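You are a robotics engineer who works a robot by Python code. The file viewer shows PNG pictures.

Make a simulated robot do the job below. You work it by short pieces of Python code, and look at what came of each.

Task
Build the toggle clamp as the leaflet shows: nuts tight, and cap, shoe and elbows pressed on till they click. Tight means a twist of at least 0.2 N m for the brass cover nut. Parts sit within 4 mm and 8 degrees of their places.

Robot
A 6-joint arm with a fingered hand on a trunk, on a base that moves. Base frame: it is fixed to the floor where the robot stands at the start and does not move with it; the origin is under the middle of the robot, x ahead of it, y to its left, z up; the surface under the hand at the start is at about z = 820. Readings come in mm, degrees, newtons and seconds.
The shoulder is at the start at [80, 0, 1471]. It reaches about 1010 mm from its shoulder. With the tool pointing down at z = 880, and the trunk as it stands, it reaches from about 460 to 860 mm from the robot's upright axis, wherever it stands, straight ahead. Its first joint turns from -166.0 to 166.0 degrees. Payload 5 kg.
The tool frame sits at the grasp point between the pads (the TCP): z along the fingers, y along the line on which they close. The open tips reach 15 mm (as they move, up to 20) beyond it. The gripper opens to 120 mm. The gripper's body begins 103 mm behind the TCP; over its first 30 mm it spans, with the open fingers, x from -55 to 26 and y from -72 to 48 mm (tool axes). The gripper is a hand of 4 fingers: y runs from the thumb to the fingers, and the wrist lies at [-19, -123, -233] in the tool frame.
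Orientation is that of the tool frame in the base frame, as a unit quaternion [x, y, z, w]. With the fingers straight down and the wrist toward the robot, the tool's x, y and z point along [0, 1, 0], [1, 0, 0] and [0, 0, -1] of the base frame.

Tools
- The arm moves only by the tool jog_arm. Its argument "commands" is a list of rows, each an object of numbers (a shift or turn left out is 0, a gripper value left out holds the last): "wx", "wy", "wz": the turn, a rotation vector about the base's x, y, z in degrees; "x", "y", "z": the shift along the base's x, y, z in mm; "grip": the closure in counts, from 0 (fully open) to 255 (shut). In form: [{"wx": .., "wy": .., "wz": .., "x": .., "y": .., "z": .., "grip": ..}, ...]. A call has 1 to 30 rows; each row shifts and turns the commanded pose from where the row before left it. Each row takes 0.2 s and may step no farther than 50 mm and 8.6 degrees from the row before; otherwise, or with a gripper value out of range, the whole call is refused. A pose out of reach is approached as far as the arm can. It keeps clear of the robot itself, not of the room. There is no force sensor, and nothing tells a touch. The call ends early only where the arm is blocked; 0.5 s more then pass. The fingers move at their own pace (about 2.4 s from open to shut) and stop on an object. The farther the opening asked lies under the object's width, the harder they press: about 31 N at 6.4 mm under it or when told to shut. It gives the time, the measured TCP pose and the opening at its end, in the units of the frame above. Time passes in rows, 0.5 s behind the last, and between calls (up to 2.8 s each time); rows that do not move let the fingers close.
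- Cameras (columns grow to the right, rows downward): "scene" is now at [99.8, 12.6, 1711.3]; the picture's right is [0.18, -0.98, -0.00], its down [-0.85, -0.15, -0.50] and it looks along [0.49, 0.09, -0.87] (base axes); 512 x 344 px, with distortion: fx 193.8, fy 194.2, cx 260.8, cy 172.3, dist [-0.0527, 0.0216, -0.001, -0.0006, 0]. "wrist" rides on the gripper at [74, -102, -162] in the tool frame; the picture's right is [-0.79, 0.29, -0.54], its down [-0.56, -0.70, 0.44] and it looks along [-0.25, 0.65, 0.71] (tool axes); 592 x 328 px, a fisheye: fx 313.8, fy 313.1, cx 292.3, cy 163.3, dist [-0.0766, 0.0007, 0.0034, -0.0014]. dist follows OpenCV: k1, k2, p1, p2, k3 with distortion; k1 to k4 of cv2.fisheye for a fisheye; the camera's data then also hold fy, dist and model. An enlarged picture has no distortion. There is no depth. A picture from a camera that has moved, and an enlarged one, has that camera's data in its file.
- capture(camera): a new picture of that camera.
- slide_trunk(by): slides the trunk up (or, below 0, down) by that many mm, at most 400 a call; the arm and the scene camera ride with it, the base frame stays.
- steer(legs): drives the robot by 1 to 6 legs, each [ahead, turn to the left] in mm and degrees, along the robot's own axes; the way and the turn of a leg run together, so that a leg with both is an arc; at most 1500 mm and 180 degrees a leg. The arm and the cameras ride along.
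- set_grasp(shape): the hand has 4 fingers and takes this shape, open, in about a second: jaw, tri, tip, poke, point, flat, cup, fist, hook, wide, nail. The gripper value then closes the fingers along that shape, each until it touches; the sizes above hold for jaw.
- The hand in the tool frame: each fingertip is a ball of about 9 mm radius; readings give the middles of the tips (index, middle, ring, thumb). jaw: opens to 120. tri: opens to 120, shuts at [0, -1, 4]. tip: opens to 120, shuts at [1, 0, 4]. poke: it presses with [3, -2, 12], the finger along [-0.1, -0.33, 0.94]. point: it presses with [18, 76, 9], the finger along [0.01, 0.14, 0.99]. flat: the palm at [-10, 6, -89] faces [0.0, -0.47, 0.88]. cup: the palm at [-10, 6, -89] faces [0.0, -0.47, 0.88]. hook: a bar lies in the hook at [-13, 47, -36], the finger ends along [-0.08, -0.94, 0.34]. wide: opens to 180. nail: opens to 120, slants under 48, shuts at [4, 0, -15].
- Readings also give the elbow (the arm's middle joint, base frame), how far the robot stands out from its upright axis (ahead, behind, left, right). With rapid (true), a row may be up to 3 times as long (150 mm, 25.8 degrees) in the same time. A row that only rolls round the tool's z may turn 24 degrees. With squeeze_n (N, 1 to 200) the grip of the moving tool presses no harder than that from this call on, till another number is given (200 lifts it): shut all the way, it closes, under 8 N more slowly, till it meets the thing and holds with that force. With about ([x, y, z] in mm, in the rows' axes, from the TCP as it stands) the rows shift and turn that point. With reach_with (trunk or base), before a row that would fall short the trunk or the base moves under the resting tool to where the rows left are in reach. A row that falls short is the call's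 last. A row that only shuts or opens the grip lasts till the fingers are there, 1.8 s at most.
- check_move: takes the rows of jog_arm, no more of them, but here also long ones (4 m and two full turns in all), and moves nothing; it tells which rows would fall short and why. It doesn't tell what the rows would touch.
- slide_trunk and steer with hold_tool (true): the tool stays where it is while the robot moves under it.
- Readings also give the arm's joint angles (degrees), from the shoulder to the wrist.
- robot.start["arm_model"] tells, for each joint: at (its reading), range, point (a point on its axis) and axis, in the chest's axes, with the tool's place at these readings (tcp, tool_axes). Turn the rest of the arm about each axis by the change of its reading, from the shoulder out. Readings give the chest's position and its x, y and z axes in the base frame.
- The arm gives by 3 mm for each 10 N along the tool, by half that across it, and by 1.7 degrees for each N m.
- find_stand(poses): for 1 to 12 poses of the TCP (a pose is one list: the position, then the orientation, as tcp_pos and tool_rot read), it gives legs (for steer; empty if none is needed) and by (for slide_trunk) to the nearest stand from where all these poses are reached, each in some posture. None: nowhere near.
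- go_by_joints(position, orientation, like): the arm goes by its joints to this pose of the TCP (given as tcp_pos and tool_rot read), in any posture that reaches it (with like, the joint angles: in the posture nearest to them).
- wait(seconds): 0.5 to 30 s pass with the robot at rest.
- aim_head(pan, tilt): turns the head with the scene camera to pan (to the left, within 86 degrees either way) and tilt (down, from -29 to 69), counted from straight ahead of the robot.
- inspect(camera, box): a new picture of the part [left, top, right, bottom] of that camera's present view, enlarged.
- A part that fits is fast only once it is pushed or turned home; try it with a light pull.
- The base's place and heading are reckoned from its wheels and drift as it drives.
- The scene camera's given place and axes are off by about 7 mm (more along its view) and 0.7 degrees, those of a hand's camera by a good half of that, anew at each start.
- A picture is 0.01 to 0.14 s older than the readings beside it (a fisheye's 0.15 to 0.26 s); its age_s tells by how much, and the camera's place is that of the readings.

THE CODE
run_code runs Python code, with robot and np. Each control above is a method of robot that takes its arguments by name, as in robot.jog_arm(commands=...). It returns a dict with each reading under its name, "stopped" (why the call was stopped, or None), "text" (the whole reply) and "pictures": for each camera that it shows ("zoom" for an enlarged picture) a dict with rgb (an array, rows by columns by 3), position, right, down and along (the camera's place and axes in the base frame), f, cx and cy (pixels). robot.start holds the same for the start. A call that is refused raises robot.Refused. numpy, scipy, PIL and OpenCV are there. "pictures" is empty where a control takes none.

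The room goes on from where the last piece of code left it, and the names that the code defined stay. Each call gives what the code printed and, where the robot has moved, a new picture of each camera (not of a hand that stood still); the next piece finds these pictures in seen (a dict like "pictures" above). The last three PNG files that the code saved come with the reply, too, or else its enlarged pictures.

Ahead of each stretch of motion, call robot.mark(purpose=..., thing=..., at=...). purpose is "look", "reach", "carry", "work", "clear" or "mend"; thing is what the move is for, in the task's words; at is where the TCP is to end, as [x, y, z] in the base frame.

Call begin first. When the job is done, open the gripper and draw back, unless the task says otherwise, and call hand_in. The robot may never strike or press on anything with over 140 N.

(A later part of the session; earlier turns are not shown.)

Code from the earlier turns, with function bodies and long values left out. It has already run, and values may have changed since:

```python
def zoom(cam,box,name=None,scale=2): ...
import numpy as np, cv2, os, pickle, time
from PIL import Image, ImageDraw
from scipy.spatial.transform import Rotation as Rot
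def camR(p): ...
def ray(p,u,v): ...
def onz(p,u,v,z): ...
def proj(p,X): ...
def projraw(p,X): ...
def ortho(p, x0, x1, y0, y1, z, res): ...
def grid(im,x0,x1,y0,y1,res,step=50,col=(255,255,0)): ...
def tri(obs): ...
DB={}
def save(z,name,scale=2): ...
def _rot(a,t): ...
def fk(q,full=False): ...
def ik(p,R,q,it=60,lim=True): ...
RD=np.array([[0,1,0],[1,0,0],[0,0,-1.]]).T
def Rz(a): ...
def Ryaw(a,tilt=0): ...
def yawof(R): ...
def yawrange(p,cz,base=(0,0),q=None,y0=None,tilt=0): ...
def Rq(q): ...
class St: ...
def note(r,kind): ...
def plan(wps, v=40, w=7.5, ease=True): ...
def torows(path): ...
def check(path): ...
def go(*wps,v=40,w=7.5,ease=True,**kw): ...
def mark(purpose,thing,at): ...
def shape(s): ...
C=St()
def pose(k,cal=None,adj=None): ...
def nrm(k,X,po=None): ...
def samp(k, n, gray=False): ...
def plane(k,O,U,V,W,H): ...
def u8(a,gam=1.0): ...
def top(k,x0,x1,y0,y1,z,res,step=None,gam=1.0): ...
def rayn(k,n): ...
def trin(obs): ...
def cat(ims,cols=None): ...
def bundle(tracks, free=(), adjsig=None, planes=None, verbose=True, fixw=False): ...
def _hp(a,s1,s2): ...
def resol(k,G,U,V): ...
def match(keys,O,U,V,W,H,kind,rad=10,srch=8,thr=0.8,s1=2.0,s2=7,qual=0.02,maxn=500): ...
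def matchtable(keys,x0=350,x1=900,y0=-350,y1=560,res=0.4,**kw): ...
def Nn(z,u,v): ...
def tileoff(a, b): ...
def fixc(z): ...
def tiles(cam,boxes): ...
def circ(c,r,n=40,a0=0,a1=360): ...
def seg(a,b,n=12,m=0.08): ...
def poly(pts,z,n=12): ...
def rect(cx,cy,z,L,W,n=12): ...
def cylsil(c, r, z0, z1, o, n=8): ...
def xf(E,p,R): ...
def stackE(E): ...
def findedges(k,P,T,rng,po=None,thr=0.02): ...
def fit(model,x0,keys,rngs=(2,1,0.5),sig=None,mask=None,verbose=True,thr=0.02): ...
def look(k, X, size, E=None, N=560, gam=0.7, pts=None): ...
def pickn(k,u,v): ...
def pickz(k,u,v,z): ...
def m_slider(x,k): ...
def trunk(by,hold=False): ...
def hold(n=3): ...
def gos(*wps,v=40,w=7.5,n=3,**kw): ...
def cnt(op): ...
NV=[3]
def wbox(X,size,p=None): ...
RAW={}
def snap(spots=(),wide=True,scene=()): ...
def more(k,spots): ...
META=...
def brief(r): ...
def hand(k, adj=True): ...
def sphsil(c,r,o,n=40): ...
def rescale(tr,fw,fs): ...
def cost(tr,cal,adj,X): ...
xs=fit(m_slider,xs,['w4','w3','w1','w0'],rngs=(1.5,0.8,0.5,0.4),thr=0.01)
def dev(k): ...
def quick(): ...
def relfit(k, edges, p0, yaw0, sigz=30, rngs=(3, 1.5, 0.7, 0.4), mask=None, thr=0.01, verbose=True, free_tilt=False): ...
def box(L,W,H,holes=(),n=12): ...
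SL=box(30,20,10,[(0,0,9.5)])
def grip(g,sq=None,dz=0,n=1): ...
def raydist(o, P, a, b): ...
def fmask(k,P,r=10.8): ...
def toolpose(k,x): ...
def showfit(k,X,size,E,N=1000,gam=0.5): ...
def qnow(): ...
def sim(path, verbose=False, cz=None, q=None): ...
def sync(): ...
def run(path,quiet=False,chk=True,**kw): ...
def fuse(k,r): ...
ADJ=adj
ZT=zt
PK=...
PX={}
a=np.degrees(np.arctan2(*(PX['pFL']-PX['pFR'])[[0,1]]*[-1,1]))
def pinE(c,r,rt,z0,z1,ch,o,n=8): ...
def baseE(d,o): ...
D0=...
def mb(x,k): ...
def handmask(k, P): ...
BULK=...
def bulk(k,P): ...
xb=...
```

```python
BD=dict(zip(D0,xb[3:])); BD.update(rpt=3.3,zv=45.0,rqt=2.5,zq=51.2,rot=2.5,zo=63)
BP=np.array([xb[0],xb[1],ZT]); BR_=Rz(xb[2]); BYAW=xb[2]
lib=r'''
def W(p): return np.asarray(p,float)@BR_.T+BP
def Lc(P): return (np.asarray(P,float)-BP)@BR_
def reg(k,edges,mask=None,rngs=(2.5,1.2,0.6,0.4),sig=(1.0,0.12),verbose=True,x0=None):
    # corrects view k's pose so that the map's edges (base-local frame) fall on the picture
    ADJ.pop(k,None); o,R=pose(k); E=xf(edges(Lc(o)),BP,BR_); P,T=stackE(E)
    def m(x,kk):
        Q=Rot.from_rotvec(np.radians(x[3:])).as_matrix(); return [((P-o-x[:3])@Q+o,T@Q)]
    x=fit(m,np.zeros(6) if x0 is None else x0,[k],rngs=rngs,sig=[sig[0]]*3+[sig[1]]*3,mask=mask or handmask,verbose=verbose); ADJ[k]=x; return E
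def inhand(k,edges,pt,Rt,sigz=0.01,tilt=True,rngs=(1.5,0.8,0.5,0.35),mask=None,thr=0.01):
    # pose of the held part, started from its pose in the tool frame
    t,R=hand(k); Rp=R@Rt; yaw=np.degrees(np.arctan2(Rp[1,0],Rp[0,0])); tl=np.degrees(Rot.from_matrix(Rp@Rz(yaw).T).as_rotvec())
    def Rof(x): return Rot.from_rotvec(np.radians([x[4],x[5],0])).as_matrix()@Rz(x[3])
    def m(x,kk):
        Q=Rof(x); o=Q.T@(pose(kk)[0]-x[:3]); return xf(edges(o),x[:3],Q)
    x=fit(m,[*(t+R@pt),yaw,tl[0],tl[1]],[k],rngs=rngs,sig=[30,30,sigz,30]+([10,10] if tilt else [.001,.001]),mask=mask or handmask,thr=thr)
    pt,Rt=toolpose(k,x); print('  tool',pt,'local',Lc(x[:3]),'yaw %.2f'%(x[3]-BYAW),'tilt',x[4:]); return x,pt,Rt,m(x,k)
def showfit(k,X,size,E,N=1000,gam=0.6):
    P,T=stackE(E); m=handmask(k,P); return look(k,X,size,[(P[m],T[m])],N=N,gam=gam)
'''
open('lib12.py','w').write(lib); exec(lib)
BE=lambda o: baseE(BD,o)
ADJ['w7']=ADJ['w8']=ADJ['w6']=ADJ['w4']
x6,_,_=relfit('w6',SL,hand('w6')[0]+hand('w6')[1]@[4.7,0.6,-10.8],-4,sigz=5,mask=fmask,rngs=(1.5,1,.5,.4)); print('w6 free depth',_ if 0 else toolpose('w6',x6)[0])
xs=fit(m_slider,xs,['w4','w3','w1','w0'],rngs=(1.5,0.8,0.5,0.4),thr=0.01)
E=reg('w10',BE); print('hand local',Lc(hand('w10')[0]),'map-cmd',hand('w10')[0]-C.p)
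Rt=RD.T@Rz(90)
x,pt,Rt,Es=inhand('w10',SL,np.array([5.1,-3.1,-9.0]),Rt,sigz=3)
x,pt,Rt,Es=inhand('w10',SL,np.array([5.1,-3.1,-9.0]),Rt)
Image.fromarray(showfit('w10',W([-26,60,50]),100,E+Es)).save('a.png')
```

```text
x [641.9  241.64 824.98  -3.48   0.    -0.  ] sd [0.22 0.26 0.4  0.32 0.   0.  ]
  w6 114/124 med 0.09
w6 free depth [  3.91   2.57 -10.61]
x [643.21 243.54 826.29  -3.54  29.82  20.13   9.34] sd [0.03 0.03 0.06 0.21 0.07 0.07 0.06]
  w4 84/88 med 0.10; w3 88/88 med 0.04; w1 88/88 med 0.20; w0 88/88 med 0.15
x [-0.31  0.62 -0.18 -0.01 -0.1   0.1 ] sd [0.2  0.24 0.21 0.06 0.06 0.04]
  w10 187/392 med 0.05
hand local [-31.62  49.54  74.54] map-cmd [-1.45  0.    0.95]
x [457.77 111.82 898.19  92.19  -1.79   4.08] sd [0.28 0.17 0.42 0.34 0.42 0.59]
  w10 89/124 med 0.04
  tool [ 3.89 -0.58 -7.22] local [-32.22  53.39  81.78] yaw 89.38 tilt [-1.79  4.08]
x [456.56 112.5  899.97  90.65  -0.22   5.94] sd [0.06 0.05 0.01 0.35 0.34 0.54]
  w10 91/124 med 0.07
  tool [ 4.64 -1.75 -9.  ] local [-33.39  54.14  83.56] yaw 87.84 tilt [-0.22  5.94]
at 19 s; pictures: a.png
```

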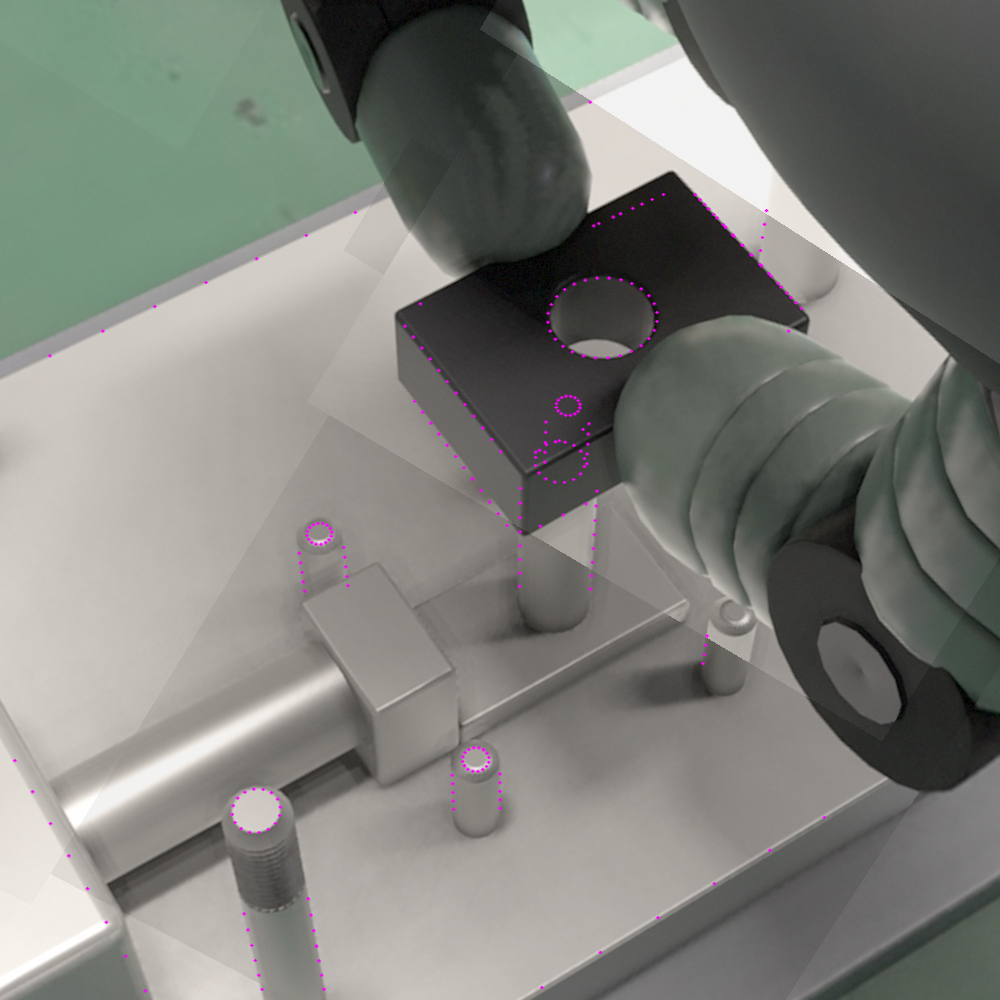

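```python
Rt=RD.T@Rz(90)
for kk,p0 in (('w6',[3.9,2.6,-10.6]),('w7',[4,-.8,-9.5]),('w8',[4,-.8,-8.5]),('w10',[4,-.8,-8.5])):
    x,pt,Rt_,Es=inhand(kk,SL,np.array(p0),Rt,sigz=3,rngs=(2,1.5,1,.6,.4,.3))
Image.fromarray(showfit('w10',x[:3],50,Es,800)).save('a.png')
```

```text
x [642.46 242.92 826.69  -2.13  -2.1   -3.44] sd [0.22 0.27 0.44 0.34 0.45 0.4 ]
  w6 114/124 med 0.06
  tool [  4.39   1.26 -12.33] local [158.69 175.27  10.28] yaw -4.95 tilt [-2.1  -3.44]
x [642.99 246.13 822.67  -1.27  -1.32  -1.62] sd [0.21 0.27 0.44 0.32 0.54 0.39]
  w7 84/124 med 0.04
  tool [ 4.23 -0.7  -9.15] local [159.37 178.45   6.26] yaw -4.09 tilt [-1.32 -1.62]
x [641.83 245.06 845.31  -2.19   0.08   1.96] sd [0.19 0.25 0.41 0.29 0.56 0.4 ]
  w8 89/124 med 0.02
  tool [ 3.88 -0.37 -7.67] local [158.16 177.44  28.9 ] yaw -5.00 tilt [0.08 1.96]
x [457.88 111.88 898.33  94.4   -1.46  -0.65] sd [0.25 0.15 0.39 0.27 0.39 0.51]
  w10 89/124 med 0.02
  tool [ 3.95 -0.48 -7.36] local [-32.11  53.45  81.92] yaw 91.59 tilt [-1.46 -0.65]
at 19 s; pictures: a.png
```

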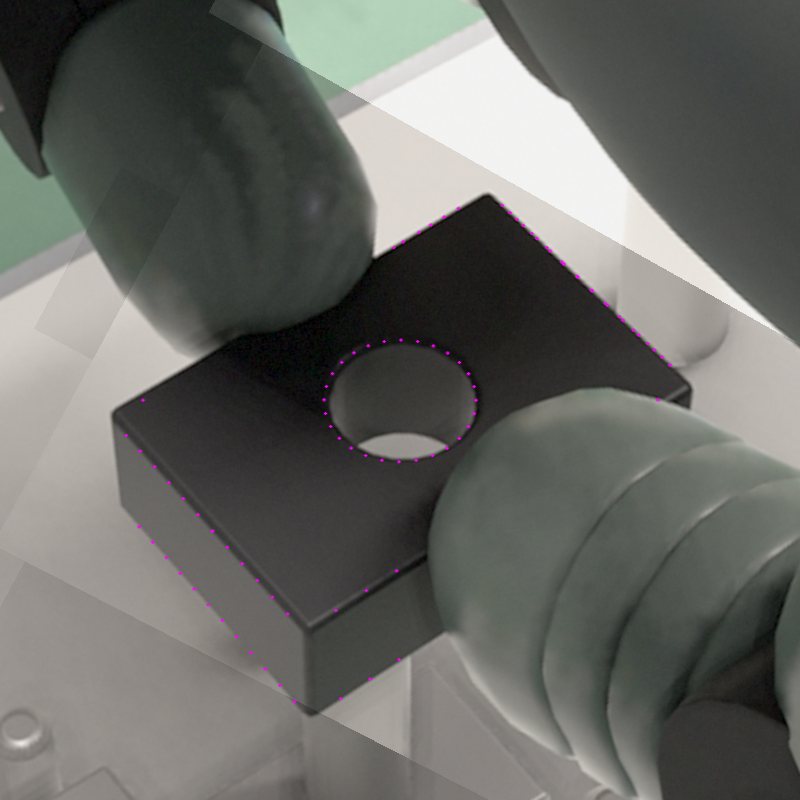

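```python
lib=r'''
def aim(cur,tgt,dyaw=0,k=None,dR=None):
    # commanded pose that takes the part's point from cur to tgt (base-local), turned by dyaw
    k=k or 'w%d'%NV[0]; t,R=hand(k); Q=Rz(dyaw) if dR is None else dR
    t2=W(tgt)+Q@(t-W(cur)); return C.p+(t2-t),Q@C.R
_snap=snap if 'fuse' not in snap.__code__.co_names else _snap
def snap(*a,**kw):
    k=_snap(*a,**kw); fuse(k,C.r); return k
def bbox(L,Wd,H,holes=(),b=0.4,n=12):
    # a box with slightly rounded edges; its top is at z=0
    s=0.29*b; f0=box(L-2*s,Wd-2*s,H-2*s,[(x,y,d+2*s) for x,y,d in holes],n)
    return lambda o: xf(f0(o),[0,0,-s],np.eye(3))
'''
open('lib13.py','w').write(lib); exec(lib)
SL=bbox(30,20,10,[(0,0,9.2)])
x,pt,Rt_,Es=inhand('w10',SL,pt,Rt_,sigz=3,rngs=(.6,.4,.3))
x,pt,Rt_,Es=inhand('w10',SL,pt*[1,1,0]+[0.3,-0.5,-9.0],Rt_,rngs=(1,.6,.4,.3))
gos(aim(Lc(x[:3]),[-26,52.9,64.2],-1.4),v=10); quick()
k=snap([(C.p+[0,0,5],70),(W([-30,70,30]),80),(W([28,100,50]),70),(W([-40,110,60]),80)],wide=False)
E=reg(k,BE); print('hand local',Lc(hand(k)[0]),'map-cmd',hand(k)[0]-C.p)
x,pt,Rt_,Es=inhand(k,SL,pt,Rt_,rngs=(1,.6,.4,.3))
Image.fromarray(showfit(k,W([-26,60,50]),80,E+Es)).save('a.png')
```

```text
x [456.92 112.53 899.94  94.49  -1.19  -0.87] sd [0.26 0.16 0.4  0.29 0.4  0.54]
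  w10 88/124 med 0.02
  tool [ 4.65 -1.4  -8.97] local [-33.04  54.15  83.53] yaw 91.68 tilt [-1.19 -0.87]
x [456.9  112.54 899.97  94.49  -1.17  -0.87] sd [0.06 0.03 0.01 0.29 0.3  0.54]
  w10 88/124 med 0.02
  tool [ 4.66 -1.42 -9.  ] local [-33.05  54.16  83.56] yaw 91.68 tilt [-1.17 -0.87]
t 20.6 tcp [465.1, 106.5, 871.3] yaw 1.8 dev [-1.9 -0.6  0.7] [ 0.41 -0.08  0.48] open 14.6 elb [43.8, -10.2, 962.2] q [-17 -10 131  -9 -85  14] stop None
  hand [466.39 107.69 871.18] dev [-0.61  0.64  0.54] [0.43 0.05 0.46] tips [5.5, 15.7, -14.2] [3.4, -19.6, -15.6]
view w11
x [ 0.21  0.07  0.59 -0.02  0.04 -0.02] sd [0.18 0.21 0.2  0.06 0.06 0.04]
  w11 179/392 med 0.05
hand local [-24.4   48.25  55.38] map-cmd [-1.17  0.01  1.15]
x [464.31 111.66 880.82  93.44  -1.12  -0.38] sd [0.06 0.03 0.01 0.31 0.31 0.57]
  w11 90/124 med 0.02
  tool [ 4.7  -1.38 -9.  ] local [-25.69  52.91  64.41] yaw 90.63 tilt [-1.12 -0.38]
at 21 s; pictures: scene, wrist, a.png
```

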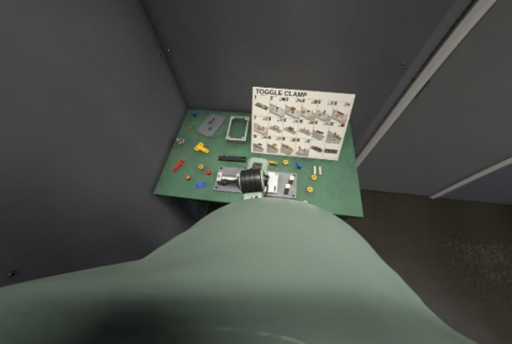

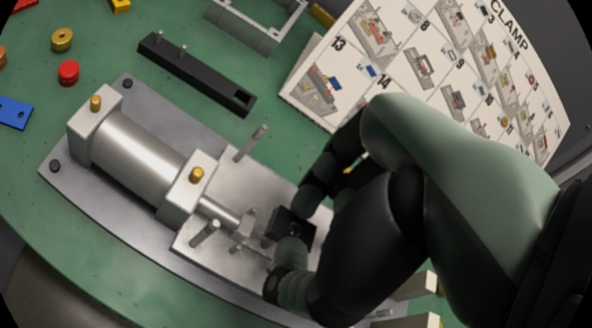

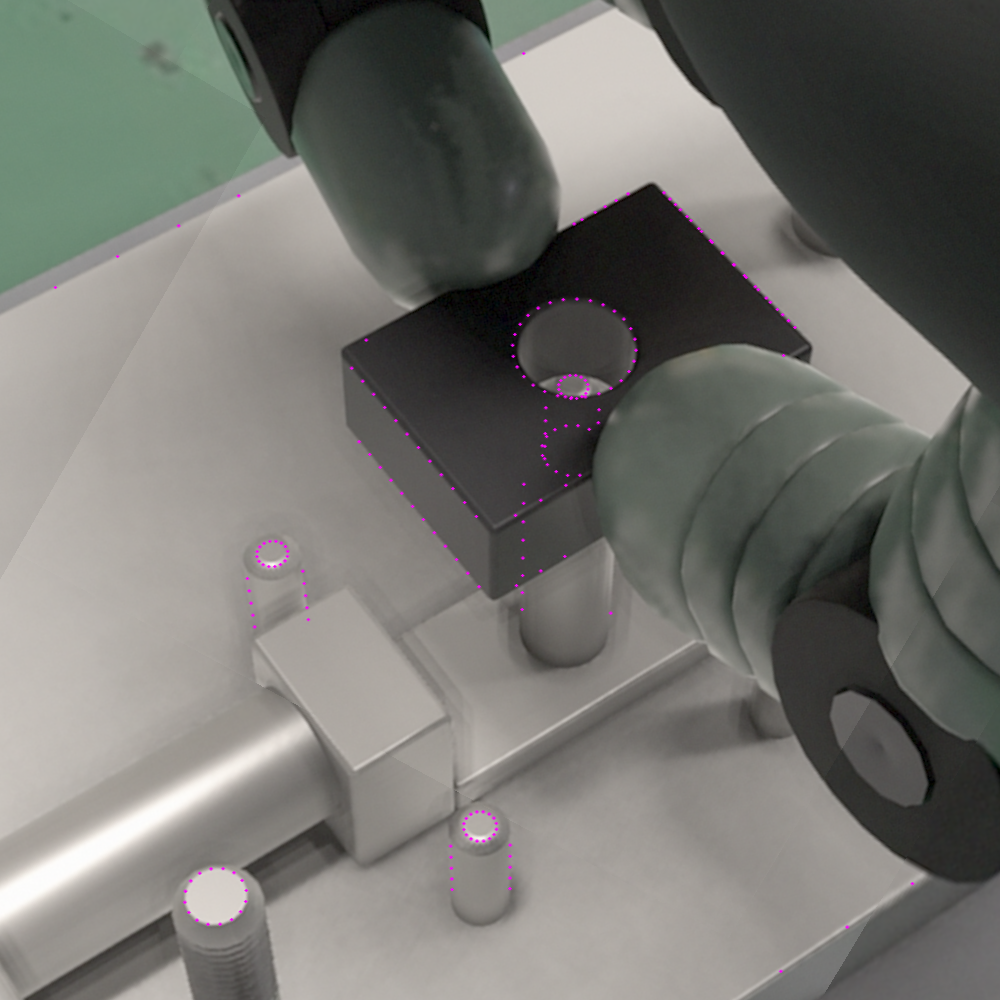

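```python
print([Lc(trin([('w11',pickn('w11',457,788)),('w1',nrm('w1',W([-34,70,23])))])[0])], Lc(pickz('w11',457,788,ZT+23)),Lc(pickz('w11',357,768,ZT+37)),Lc(pickz('w11',448,717,ZT+37)),Lc(pickz('w11',343,589,ZT+37)),Lc(pickz('w11',405,636,ZT+23)))
p,R=aim(Lc(x[:3]),[-26,52.9,38],-0.6)
gos(([p[0],p[1],C.p[2]-3],R),(p,R),v=6); quick()
k=snap([(C.p+[0,0,5],70),(W([-30,70,30]),80),(W([28,100,50]),70),(W([-40,110,60]),80)],wide=False)
E=reg(k,BE); print('hand local',Lc(hand(k)[0]),'map-cmd',hand(k)[0]-C.p)
x,pt,Rt_,Es=inhand(k,SL,pt,Rt_,rngs=(1,.6,.4,.3))
Image.fromarray(showfit(k,W([-26,60,35]),80,E+Es)).save('a.png')
```

```text
[array([-33.86,  69.97,  23.98])] [-33.45  69.56  23.  ] [-33.73  79.2   37.  ] [-33.96  70.56  37.  ] [-18.69  70.95  37.  ] [-18.1   64.83  23.  ]
t 22.7 tcp [464.4, 105.8, 844.9] yaw 1.3 dev [-2.2 -1.2  0.7] [0.32 0.   0.6 ] open 14.7 elb [35.4, -12.8, 962.2] q [-18 -12 128 -10 -80  15] stop None
  hand [465.51 107.99 844.96] dev [-1.12  0.98  0.74] [0.34 0.12 0.6 ] tips [3.7, 15.0, -14.3] [2.8, -20.1, -16.7]
view w12
x [ 0.66  0.43  0.44  0.06 -0.01 -0.01] sd [0.16 0.2  0.2  0.07 0.06 0.04]
  w12 158/392 med 0.05
hand local [-24.59  48.68  28.9 ] map-cmd [-1.02  0.47  1.08]
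x [464.68 111.59 854.34  92.86  -3.06   0.47] sd [0.06 0.04 0.01 0.32 0.35 0.58]
  w12 83/124 med 0.04
  tool [ 4.19 -0.85 -9.  ] local [-25.33  52.82  37.93] yaw 90.04 tilt [-3.06  0.47]
at 23 s; pictures: scene, wrist, a.png
```

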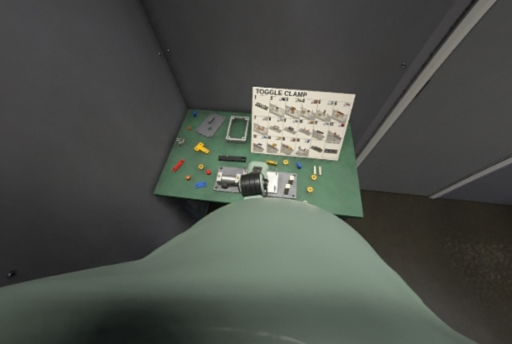

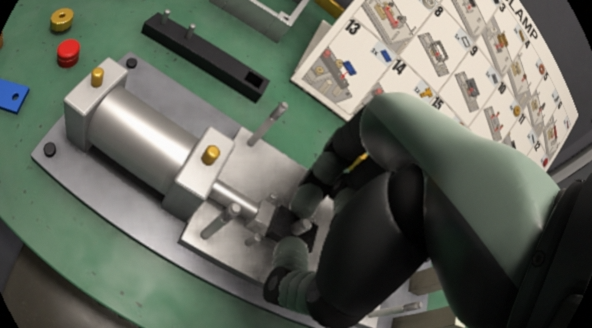

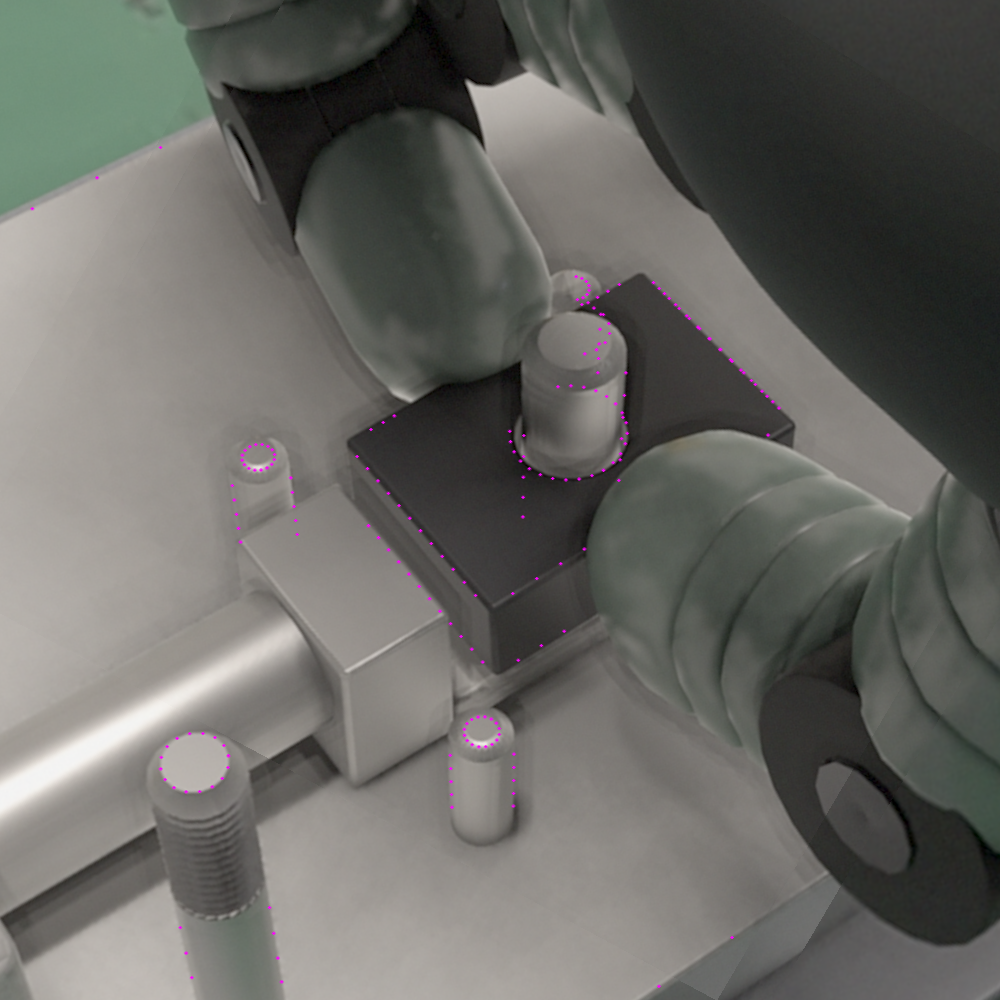

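```python
gos((C.p+BR_@[-0.4,0,-3.8],C.R),v=4,n=0)
mark('clear','black slider block',C.p+[0,0,50])
run([(C.p.copy(),C.R.copy(),cnt(30))]*2)
gos((C.p+[0,0,50],C.R),v=15)
k=snap([(W([-26,53,33]),60),(W([-30,70,30]),100),(W([28,100,50]),70),(W([-40,110,60]),80),([585,50,830],80)],wide=False)
E=reg(k,BE); print('hand local',Lc(hand(k)[0]),'map-cmd',hand(k)[0]-C.p)
x,_,Es=relfit(k,SL,W([-26,52.9,33]),BYAW+90,sigz=3,mask=handmask,rngs=(1.5,1,.6,.4)); print(Lc(x[:3]),x[3]-BYAW)
Image.fromarray(showfit(k,W([-26,60,35]),80,E+Es)).save('a.png')
```

```text
t 23.2 tcp [465.4, 106.9, 842.0] yaw 1.3 dev [-0.8 -0.1  1.6] [0.4  0.08 0.6 ] open 14.8 elb [33.7, -16.9, 966.7] q [-18 -12 128 -10 -80  15] stop None
t 24.8 tcp [464.9, 107.8, 842.5] yaw 1.3 dev [-1.3  0.8  2.1] [0.32 0.   0.6 ] open 30.2 elb [33.7, -16.9, 966.7] q [-18 -12 128 -10 -80  15] stop None
t 26.5 tcp [462.0, 106.0, 892.1] yaw 1.3 dev [-4.2 -1.   1.7] [0.32 0.   0.6 ] open 30.1 elb [54.9, -9.2, 964.7] q [-18  -9 134 -10 -89  14] stop None
view w13
x [ 0.26  0.58  0.23  0.06 -0.02 -0.02] sd [0.2  0.22 0.2  0.06 0.06 0.04]
  w13 232/392 med 0.06
hand local [-26.39  48.37  75.08] map-cmd [-2.4   0.1   1.07]
x [462.1  112.73 853.12  99.76   0.     0.  ] sd [0.29 0.18 0.62 0.26 0.   0.  ]
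  w13 92/124 med 0.05
[-27.85  54.09  36.71] 96.94867734435852
at 27 s; pictures: scene, wrist, a.png
```

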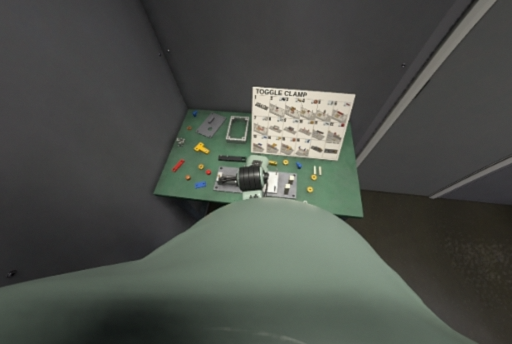

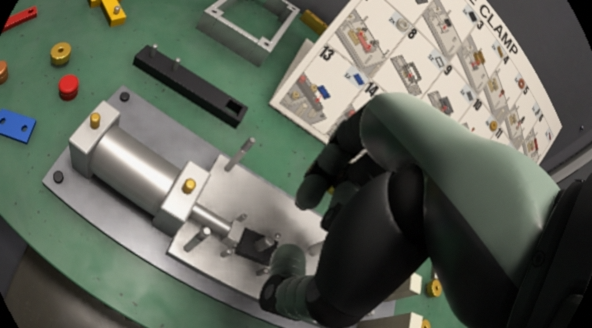

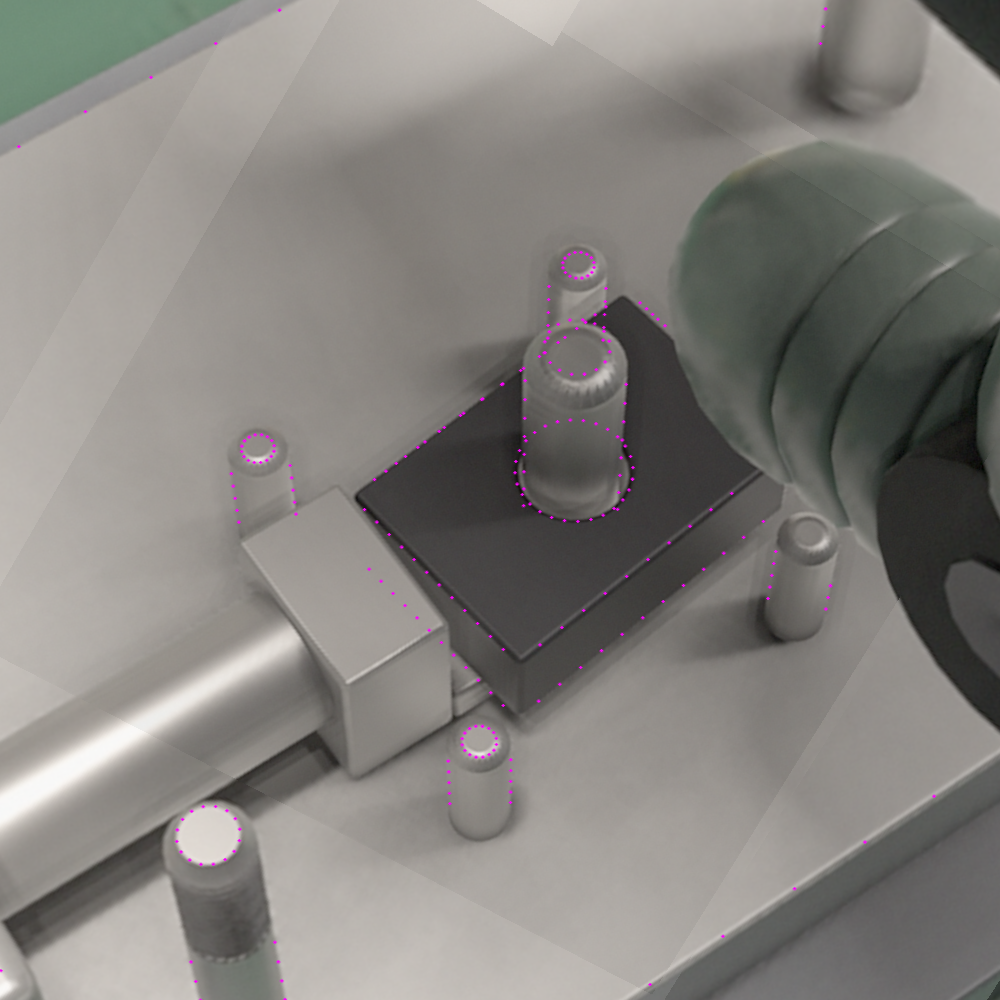

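```python
def SLm(k,P):
    Pl=Lc(P); return handmask(k,P)&~((Pl[:,2]<28)&(Pl[:,1]>62)&(Pl[:,0]>-37))&(raydist(pose(k)[0],P,W([-26,52.9,38]),W([-26,52.9,51]))>4.3)
for zz in (33,34):
    x,_,Es=relfit('w13',SL,W([-26,52.9,zz]),BYAW+97,sigz=.01,mask=SLm,rngs=(1,.6,.4,.3)); print(Lc(x[:3]),x[3]-BYAW)
x,_,Es=relfit('w13',SL,W([-26,52.9,33.5]),BYAW+97,sigz=3,mask=SLm,rngs=(1,.6,.4,.3)); print(Lc(x[:3]),x[3]-BYAW)
def m_rail(x,k):
    R=Rz(x[3]); o=R.T@(pose(k)[0]-x[:3]); return xf(box(x[4],x[5],x[6],[(-16,0,x[7]),(16,0,x[7])])(o),x[:3],R)
xr=fit(m_rail,[586,50,837.5,87,50,10,21,6.2],['w0','w1','s0','s4'],rngs=(2,1.2,0.7,0.5))
xr2=fit(m_rail,[876,178,837.5,84,50,10,21,6.2],['w3','w4','w9'],rngs=(3,2,1.2,0.7,0.5))
cat([look(k,xr[:3]-[0,0,8],70,m_rail(xr,k),N=450) for k in ('w0','w1','s4')]+[look(k,xr2[:3]-[0,0,8],70,m_rail(xr2,k),N=450) for k in ('w3','w4','w9')],3).save('a.png')
```

```text
x [463.68 111.68 849.41  99.43  -0.    -0.  ] sd [0.04 0.05 0.01 0.28 0.   0.  ]
  w13 72/124 med 0.06
[-26.32  52.97  33.  ] 96.61664783995731
x [463.25 112.01 850.41  99.61   0.     0.  ] sd [0.05 0.05 0.01 0.3  0.   0.  ]
  w13 72/124 med 0.07
[-26.73  53.31  34.  ] 96.7951375777764
x [461.91 112.83 853.54  99.69  -0.     0.  ] sd [0.29 0.19 0.63 0.28 0.   0.  ]
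  w13 67/124 med 0.02
[-28.04  54.2   37.12] 96.8739430843466
x [583.89  51.03 838.01  86.46  49.38   9.76  21.52   6.1 ] sd [0.03 0.03 0.1  0.12 0.07 0.07 0.27 0.07]
  w0 152/152 med 0.07; w1 152/152 med 0.03; s0 152/152 med 0.18; s4 152/152 med 0.22
x [876.35 175.9  838.15  83.7   49.88  10.21  21.51   5.56] sd [0.14 0.13 0.16 0.13 0.09 0.09 0.1  0.07]
  w3 151/152 med 0.03; w4 152/152 med 0.03; w9 152/152 med 0.03
at 27 s; pictures: a.png
```

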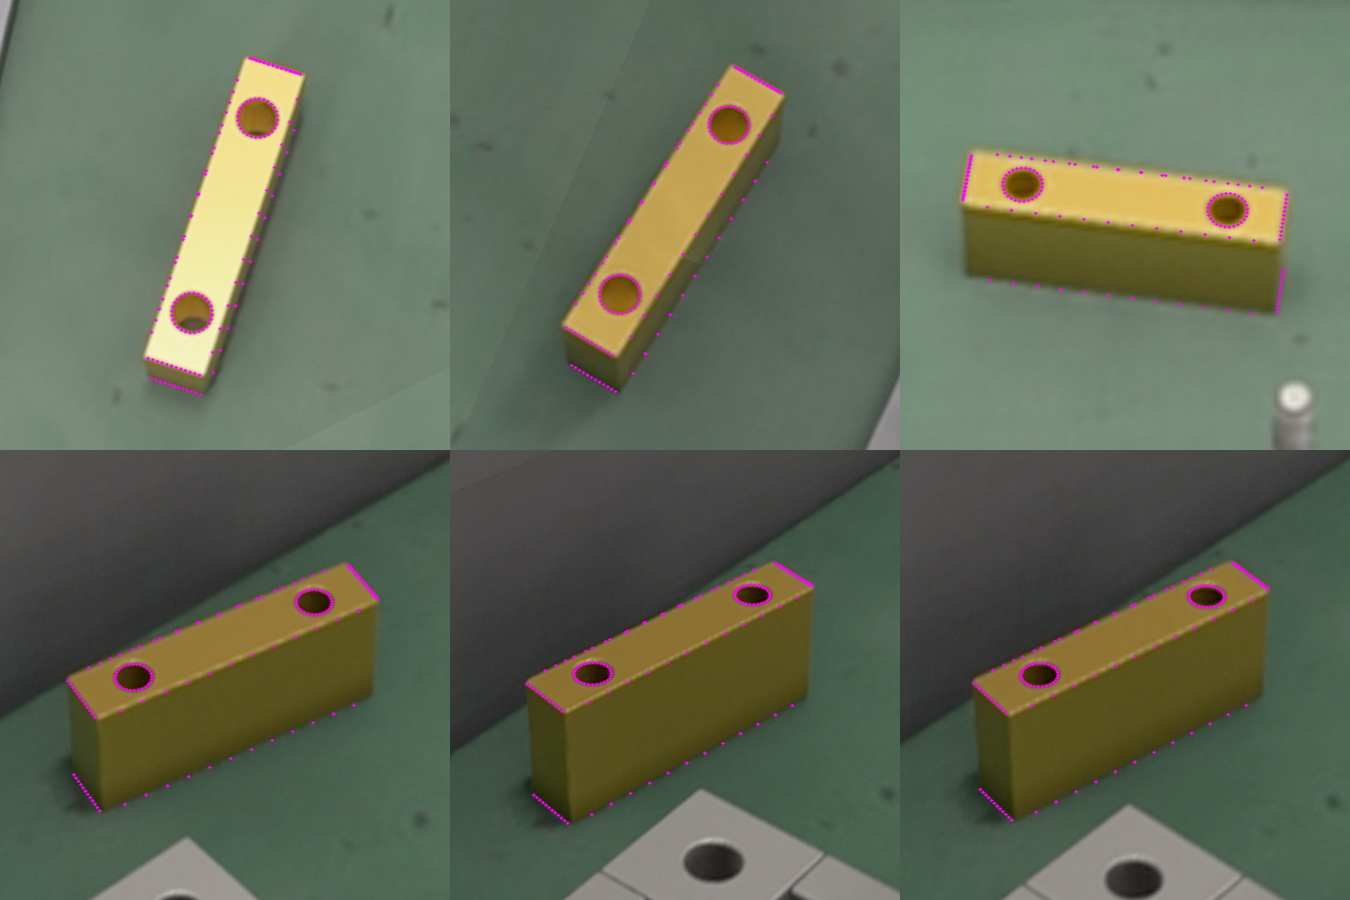

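```python
mark('mend','black slider block',W([-24.7,50,27.5]))
p=W([-24.7,50.0,27.5])-np.array([-1.0,0.4,1.1])
gos((p,C.R),v=15,n=0)
run([(C.p.copy(),C.R.copy(),255)]*3,squeeze_n=4); quick()
k=snap([(W([-26,53,33]),60),(W([-30,70,30]),100),(W([28,100,50]),70),(W([-40,110,60]),80)],wide=False)
E=reg(k,BE); print('hand local',Lc(hand(k)[0]),'map-cmd',hand(k)[0]-C.p)
x,_,Es=relfit(k,SL,W([-26,52.9,33]),BYAW+93,sigz=.01,mask=SLm,rngs=(1.5,1,.6,.4,.3)); print(Lc(x[:3]),x[3]-BYAW)
Image.fromarray(showfit(k,W([-26,60,35]),80,Es)).save('a.png')
```

```text
t 27.8 tcp [464.5, 109.2, 844.2] yaw 1.3 dev [-1.9  0.8  1.4] [0.4  0.08 0.6 ] open 30.1 elb [32.9, -15.0, 966.4] q [-18 -12 128 -10 -80  16] stop None
t 29.5 tcp [465.0, 108.1, 844.9] yaw 1.1 dev [-1.4 -0.3  2.1] [0.4  0.08 0.43] open 14.0 elb [32.9, -15.0, 966.4] q [-18 -12 128 -10 -80  15] stop None
  hand [465.08 109.11 845.  ] dev [-1.37  0.71  2.19] [0.39 0.   0.63] tips [5.1, 15.8, -14.7] [2.4, -18.6, -17.0]
view w14
x [ 0.3   0.58 -0.79  0.02 -0.    0.01] sd [0.16 0.19 0.2  0.06 0.06 0.04]
  w14 175/392 med 0.06
hand local [-24.78  50.47  27.72] map-cmd [-1.1   0.86  1.32]
x [464.14 111.72 849.41  97.11  -0.    -0.  ] sd [0.09 0.04 0.01 0.42 0.   0.  ]
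  w14 53/124 med 0.03
[-25.87  52.98  33.  ] 94.29611025823354
at 30 s; pictures: scene, wrist, a.png
```

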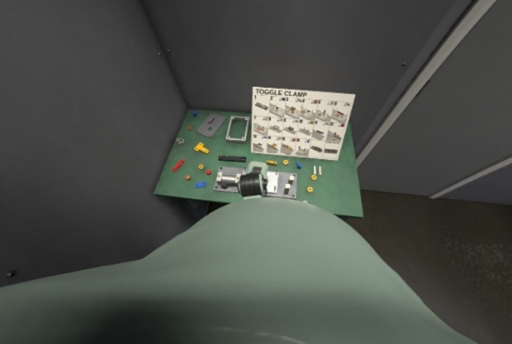

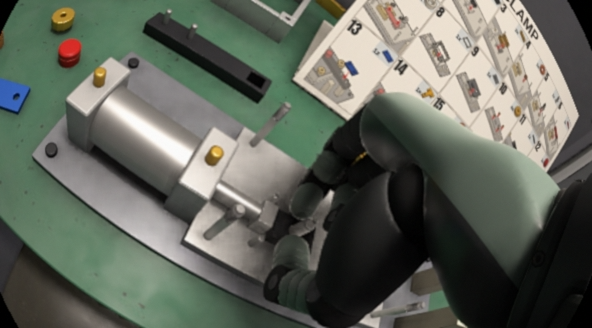

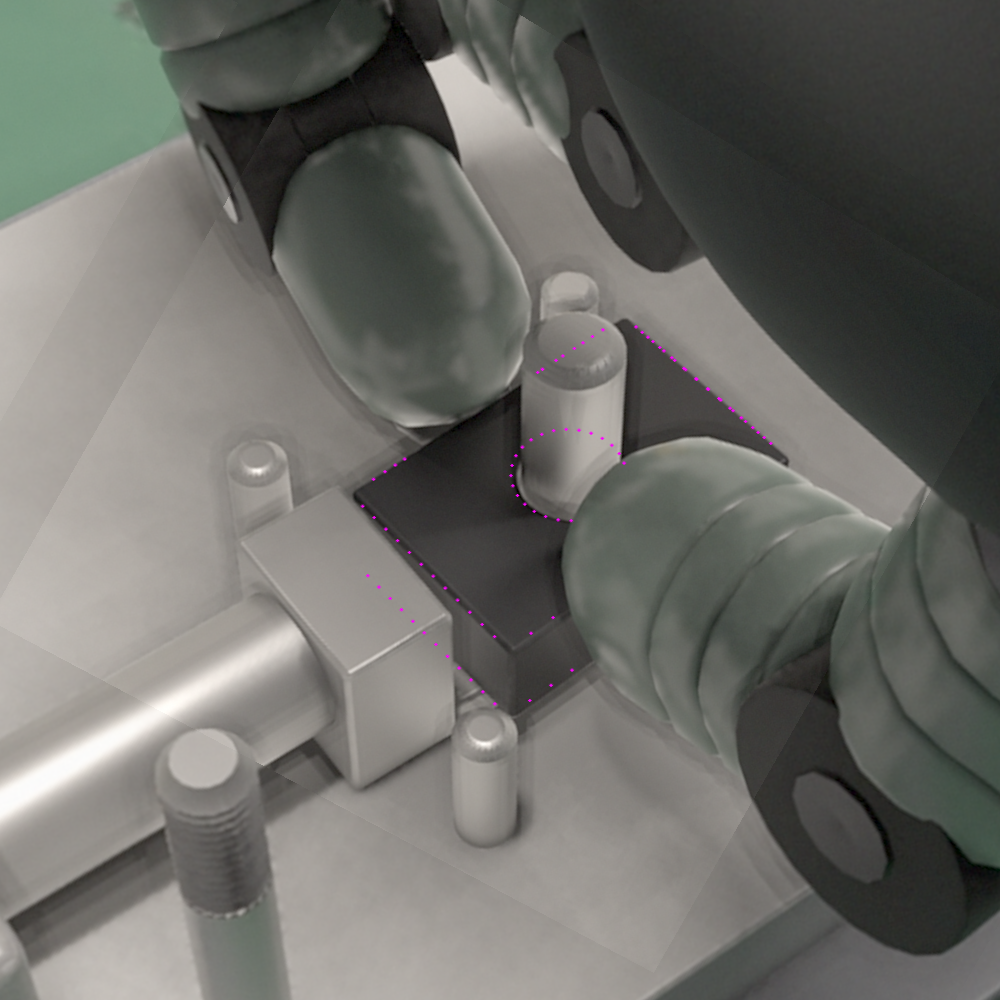

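```python
def slnow(y0):
    k=snap([(W([-26,53,33]),60),(W([-30,70,30]),100),(W([28,100,50]),70),(W([-40,110,60]),80)],wide=False)
    E=reg(k,BE,verbose=False); print('hand local',Lc(hand(k)[0]),'map-cmd',hand(k)[0]-C.p)
    x,_,Es=relfit(k,SL,W([-26,52.9,33]),BYAW+y0,sigz=.01,mask=SLm,rngs=(1.5,1,.6,.4,.3)); print(Lc(x[:3]),x[3]-BYAW)
    return x,showfit(k,W([-26,60,35]),60,Es,N=600)
gos(aim([-25.9,53,33],[-26,53,33],-4.6),w=2.5)
x,i1=slnow(90)
if abs(x[3]-BYAW-90)<1.3:
    run([(C.p.copy(),C.R.copy(),cnt(28))]*3)
    x,i2=slnow(90); cat([i1,i2]).save('a.png')
else: cat([i1]).save('a.png')
```

```text
t 30.7 tcp [464.7, 107.9, 844.9] yaw -3.6 dev [-1.4 -0.4  2.1] [ 0.4  -0.09  0.34] open 14.0 elb [34.9, -18.2, 967.6] q [-20 -12 128 -14 -81  22] stop None
view w15
hand local [-25.02  50.    28.08] map-cmd [-1.02  0.48  1.68]
x [464.21 111.63 849.41  91.71  -0.    -0.  ] sd [0.1  0.04 0.01 0.42 0.   0.  ]
  w15 53/124 med 0.04
[-25.8   52.89  33.  ] 88.89685186320482
t 32.3 tcp [463.6, 107.5, 843.0] yaw -3.6 dev [-2.5 -0.8  0.2] [ 0.48 -0.18  0.34] open 27.5 elb [34.9, -18.2, 967.6] q [-20 -12 128 -14 -81  22] stop None
view w16
hand local [-25.69  50.03  27.53] map-cmd [-1.69  0.48  1.13]
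x [464.11 111.61 849.41  91.32  -0.    -0.  ] sd [0.04 0.04 0.01 0.3  0.   0.  ]
  w16 80/124 med 0.03
[-25.9   52.88  33.  ] 88.50524685339433
at 32 s; pictures: scene, wrist, a.png
```

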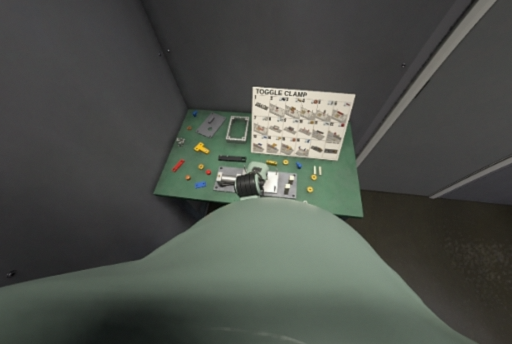

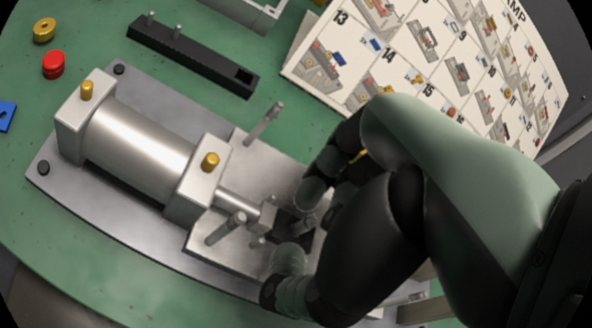

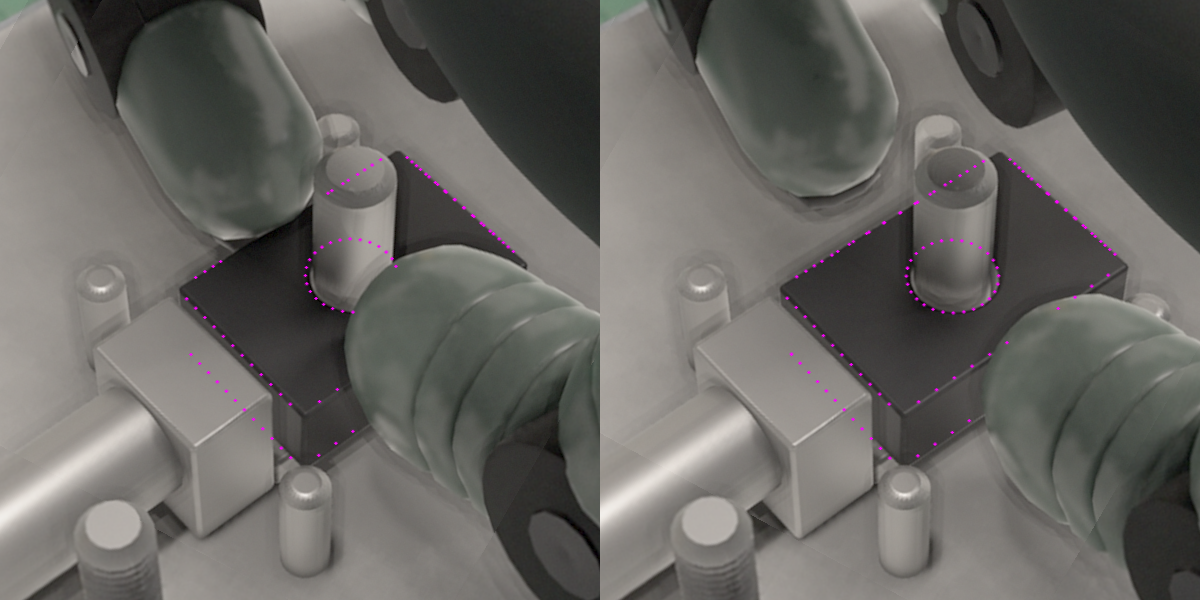

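```python
OFF=np.array([-1.4,0.4,1.1])
PIN=np.array([4.5,-1.4,1.0])   # pinch middle and nail level in the tool frame
def cmd(X,R,pin=None): return np.asarray(X,float)-R@(PIN if pin is None else pin)-OFF
RAIL=bbox(50,10,22,[(-16,0,6.1),(16,0,6.1)],b=0.3)
g=xr[:3]-19*Rz(xr[3])[:,0]; R=Ryaw(xr[3]-90-1.0)
mark('clear','black slider block',C.p+[0,0,40])
gos((C.p+[0,0,32],C.R),v=16,n=0)
mark('reach','first brass rail',cmd([g[0],g[1],831.2],R))
gos((C.p+[12,-8,24],C.R),(cmd([g[0]-15,g[1]+8,895],R),R,cnt(25)),(cmd([g[0],g[1],848],R),R),v=35)
k=snap([(xr[:3],80),(W([0,0,40]),100),([600,-15,825],60)],wide=True)
x,xt,E=relfit(k,RAIL,xr[:3],xr[3],sigz=.01,mask=handmask,rngs=(2.5,1.5,.8,.5,.3)); print(xt,'grip point in tool',hand(k)[1].T@(x[:3]-19*Rz(x[3])[:,0]-hand(k)[0]))
Image.fromarray(showfit(k,x[:3],100,E)).save('a.png')
```

```text
t 33.1 tcp [464.1, 108.8, 875.8] yaw -3.6 dev [-2.   0.5  1. ] [ 0.48 -0.18  0.34] open 27.5 elb [46.1, -10.3, 960.3] q [-20 -10 132 -14 -87  20] stop None
t 35.6 tcp [582.1, 26.9, 848.4] yaw -4.4 dev [-3.1 -0.2  0.5] [ 0.32 -0.01  0.17] open 24.5 elb [138.5, 3.2, 968.6] q [ -2   3 114  -4 -79   6] stop None
view w17
x [583.23  50.97 838.01  86.46   0.    -0.  ] sd [0.03 0.03 0.01 0.12 0.   0.  ]
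  w17 136/152 med 0.05
[24.2  -1.35 10.55] grip point in tool [ 5.2  -1.07 10.42]
at 36 s; pictures: scene, wrist, a.png
```

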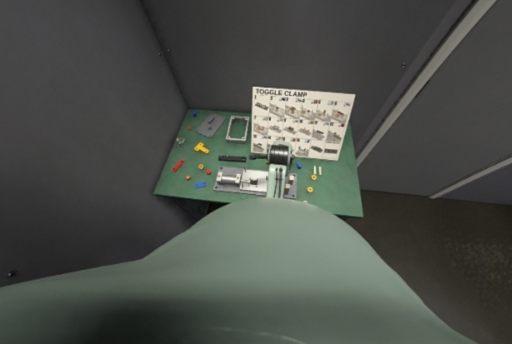

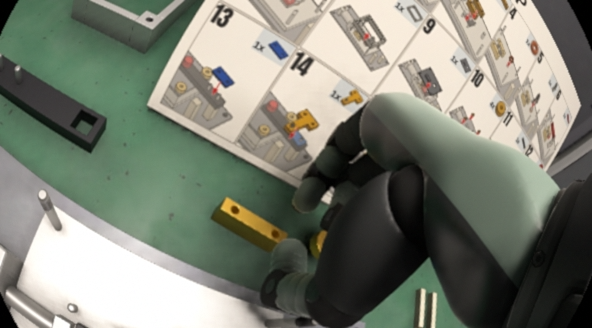

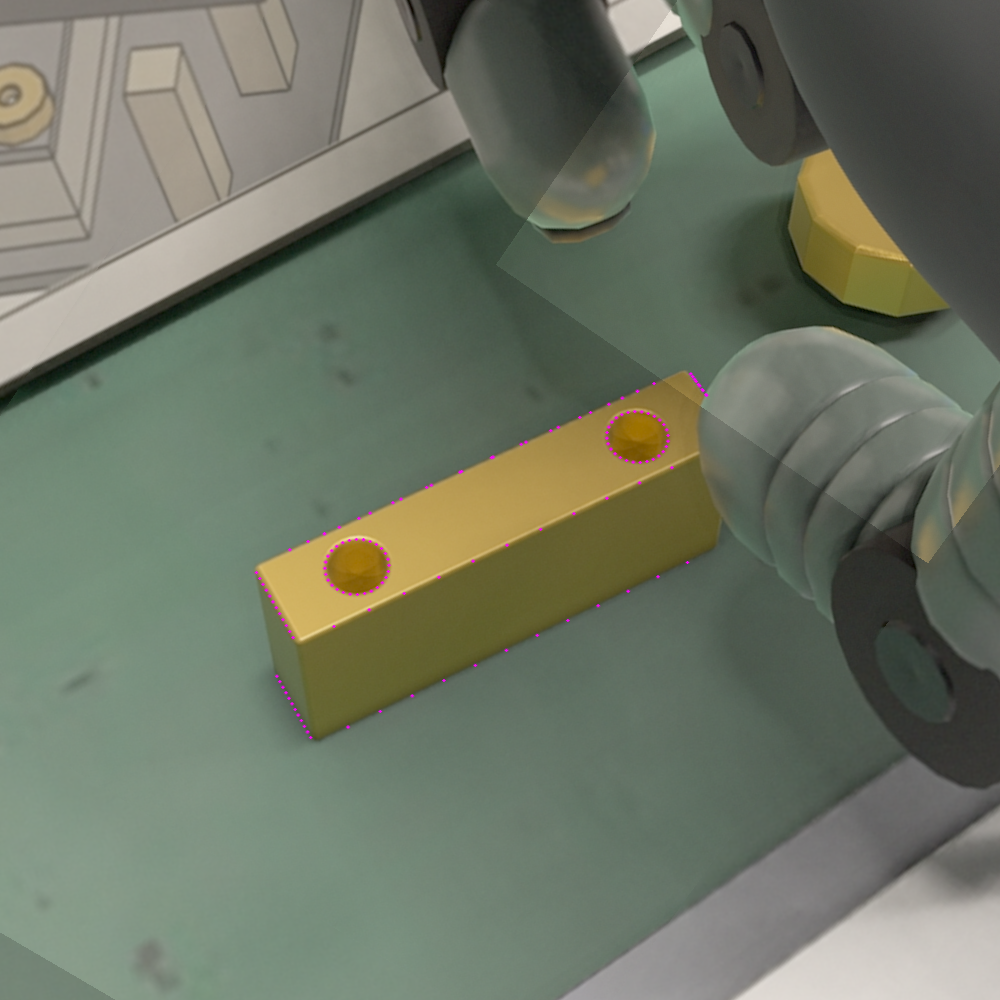

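```python
E=reg('w17',BE,rngs=(2,1,.6,.4)); t,R=hand('w17'); print('stud top in tool',R.T@(W([28,-40,69])-t),R.T@(W([28,-40,20])-t),C.r['fingertips'])
more('w17',[(t+R@[0,-50,-30],100)])
DB['w17']+=tiles('wrist',[[240,322,380,328]])
Image.fromarray(look('w17',t+R@[0,-50,-20],110,E,N=1000,gam=0.5)).save('a.png')
```

```text
x [ 0.59  0.05  0.57 -0.01 -0.03 -0.  ] sd [0.18 0.17 0.08 0.06 0.06 0.02]
  w17 331/392 med 0.06
stud top in tool [ -9.61 -60.29 -36.47] [ -9.91 -60.32  12.53] [[3.7, 21.8, -13.6], [-11.5, -4.1, -56.0], [-32.6, -8.4, -65.7], [3.3, -22.2, -17.5]]
at 36 s; pictures: a.png
```

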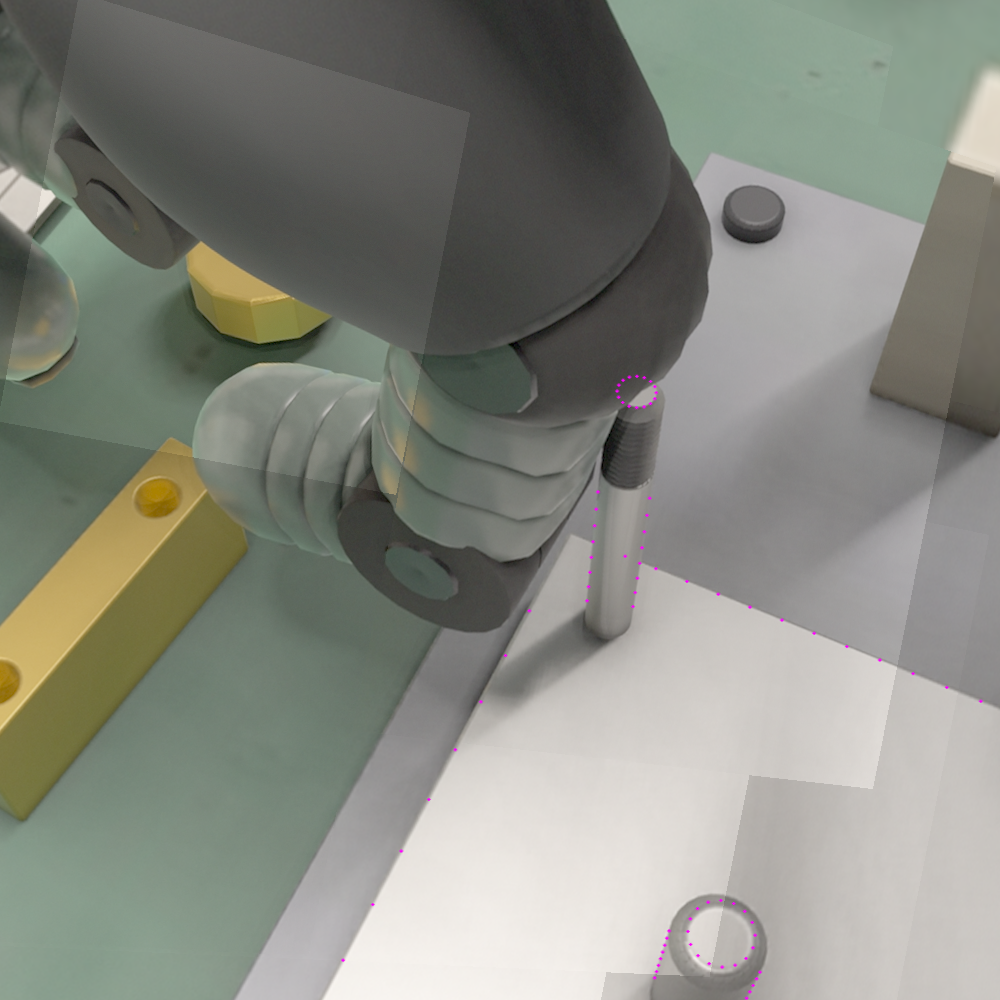

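```python
def picktool(k,u,v,xt):
    t,R=hand(k); o,d=rayn(k,pickn(k,u,v)); o=R.T@(o-t); d=R.T@d; return o+d*(xt-o[0])/d[0]
print('IP',picktool('w17',423,572,14),'MCP',picktool('w17',478,378,14),'thumb tip',picktool('w17',287,462,3.5),'MCP back',picktool('w17',640,420,2),picktool('w17',710,260,-5))
Image.fromarray(look('w17',t+R@[0,20,-50],140,None,N=1000,gam=0.45)).save('a.png')
```

```text
IP [ 14.   -49.58 -24.05] MCP [ 14.   -56.78 -62.56] thumb tip [  3.5  -21.88  -8.96] MCP back [  2.   -66.24 -49.81] [ -5.   -67.47 -65.48]
at 36 s; pictures: a.png
```

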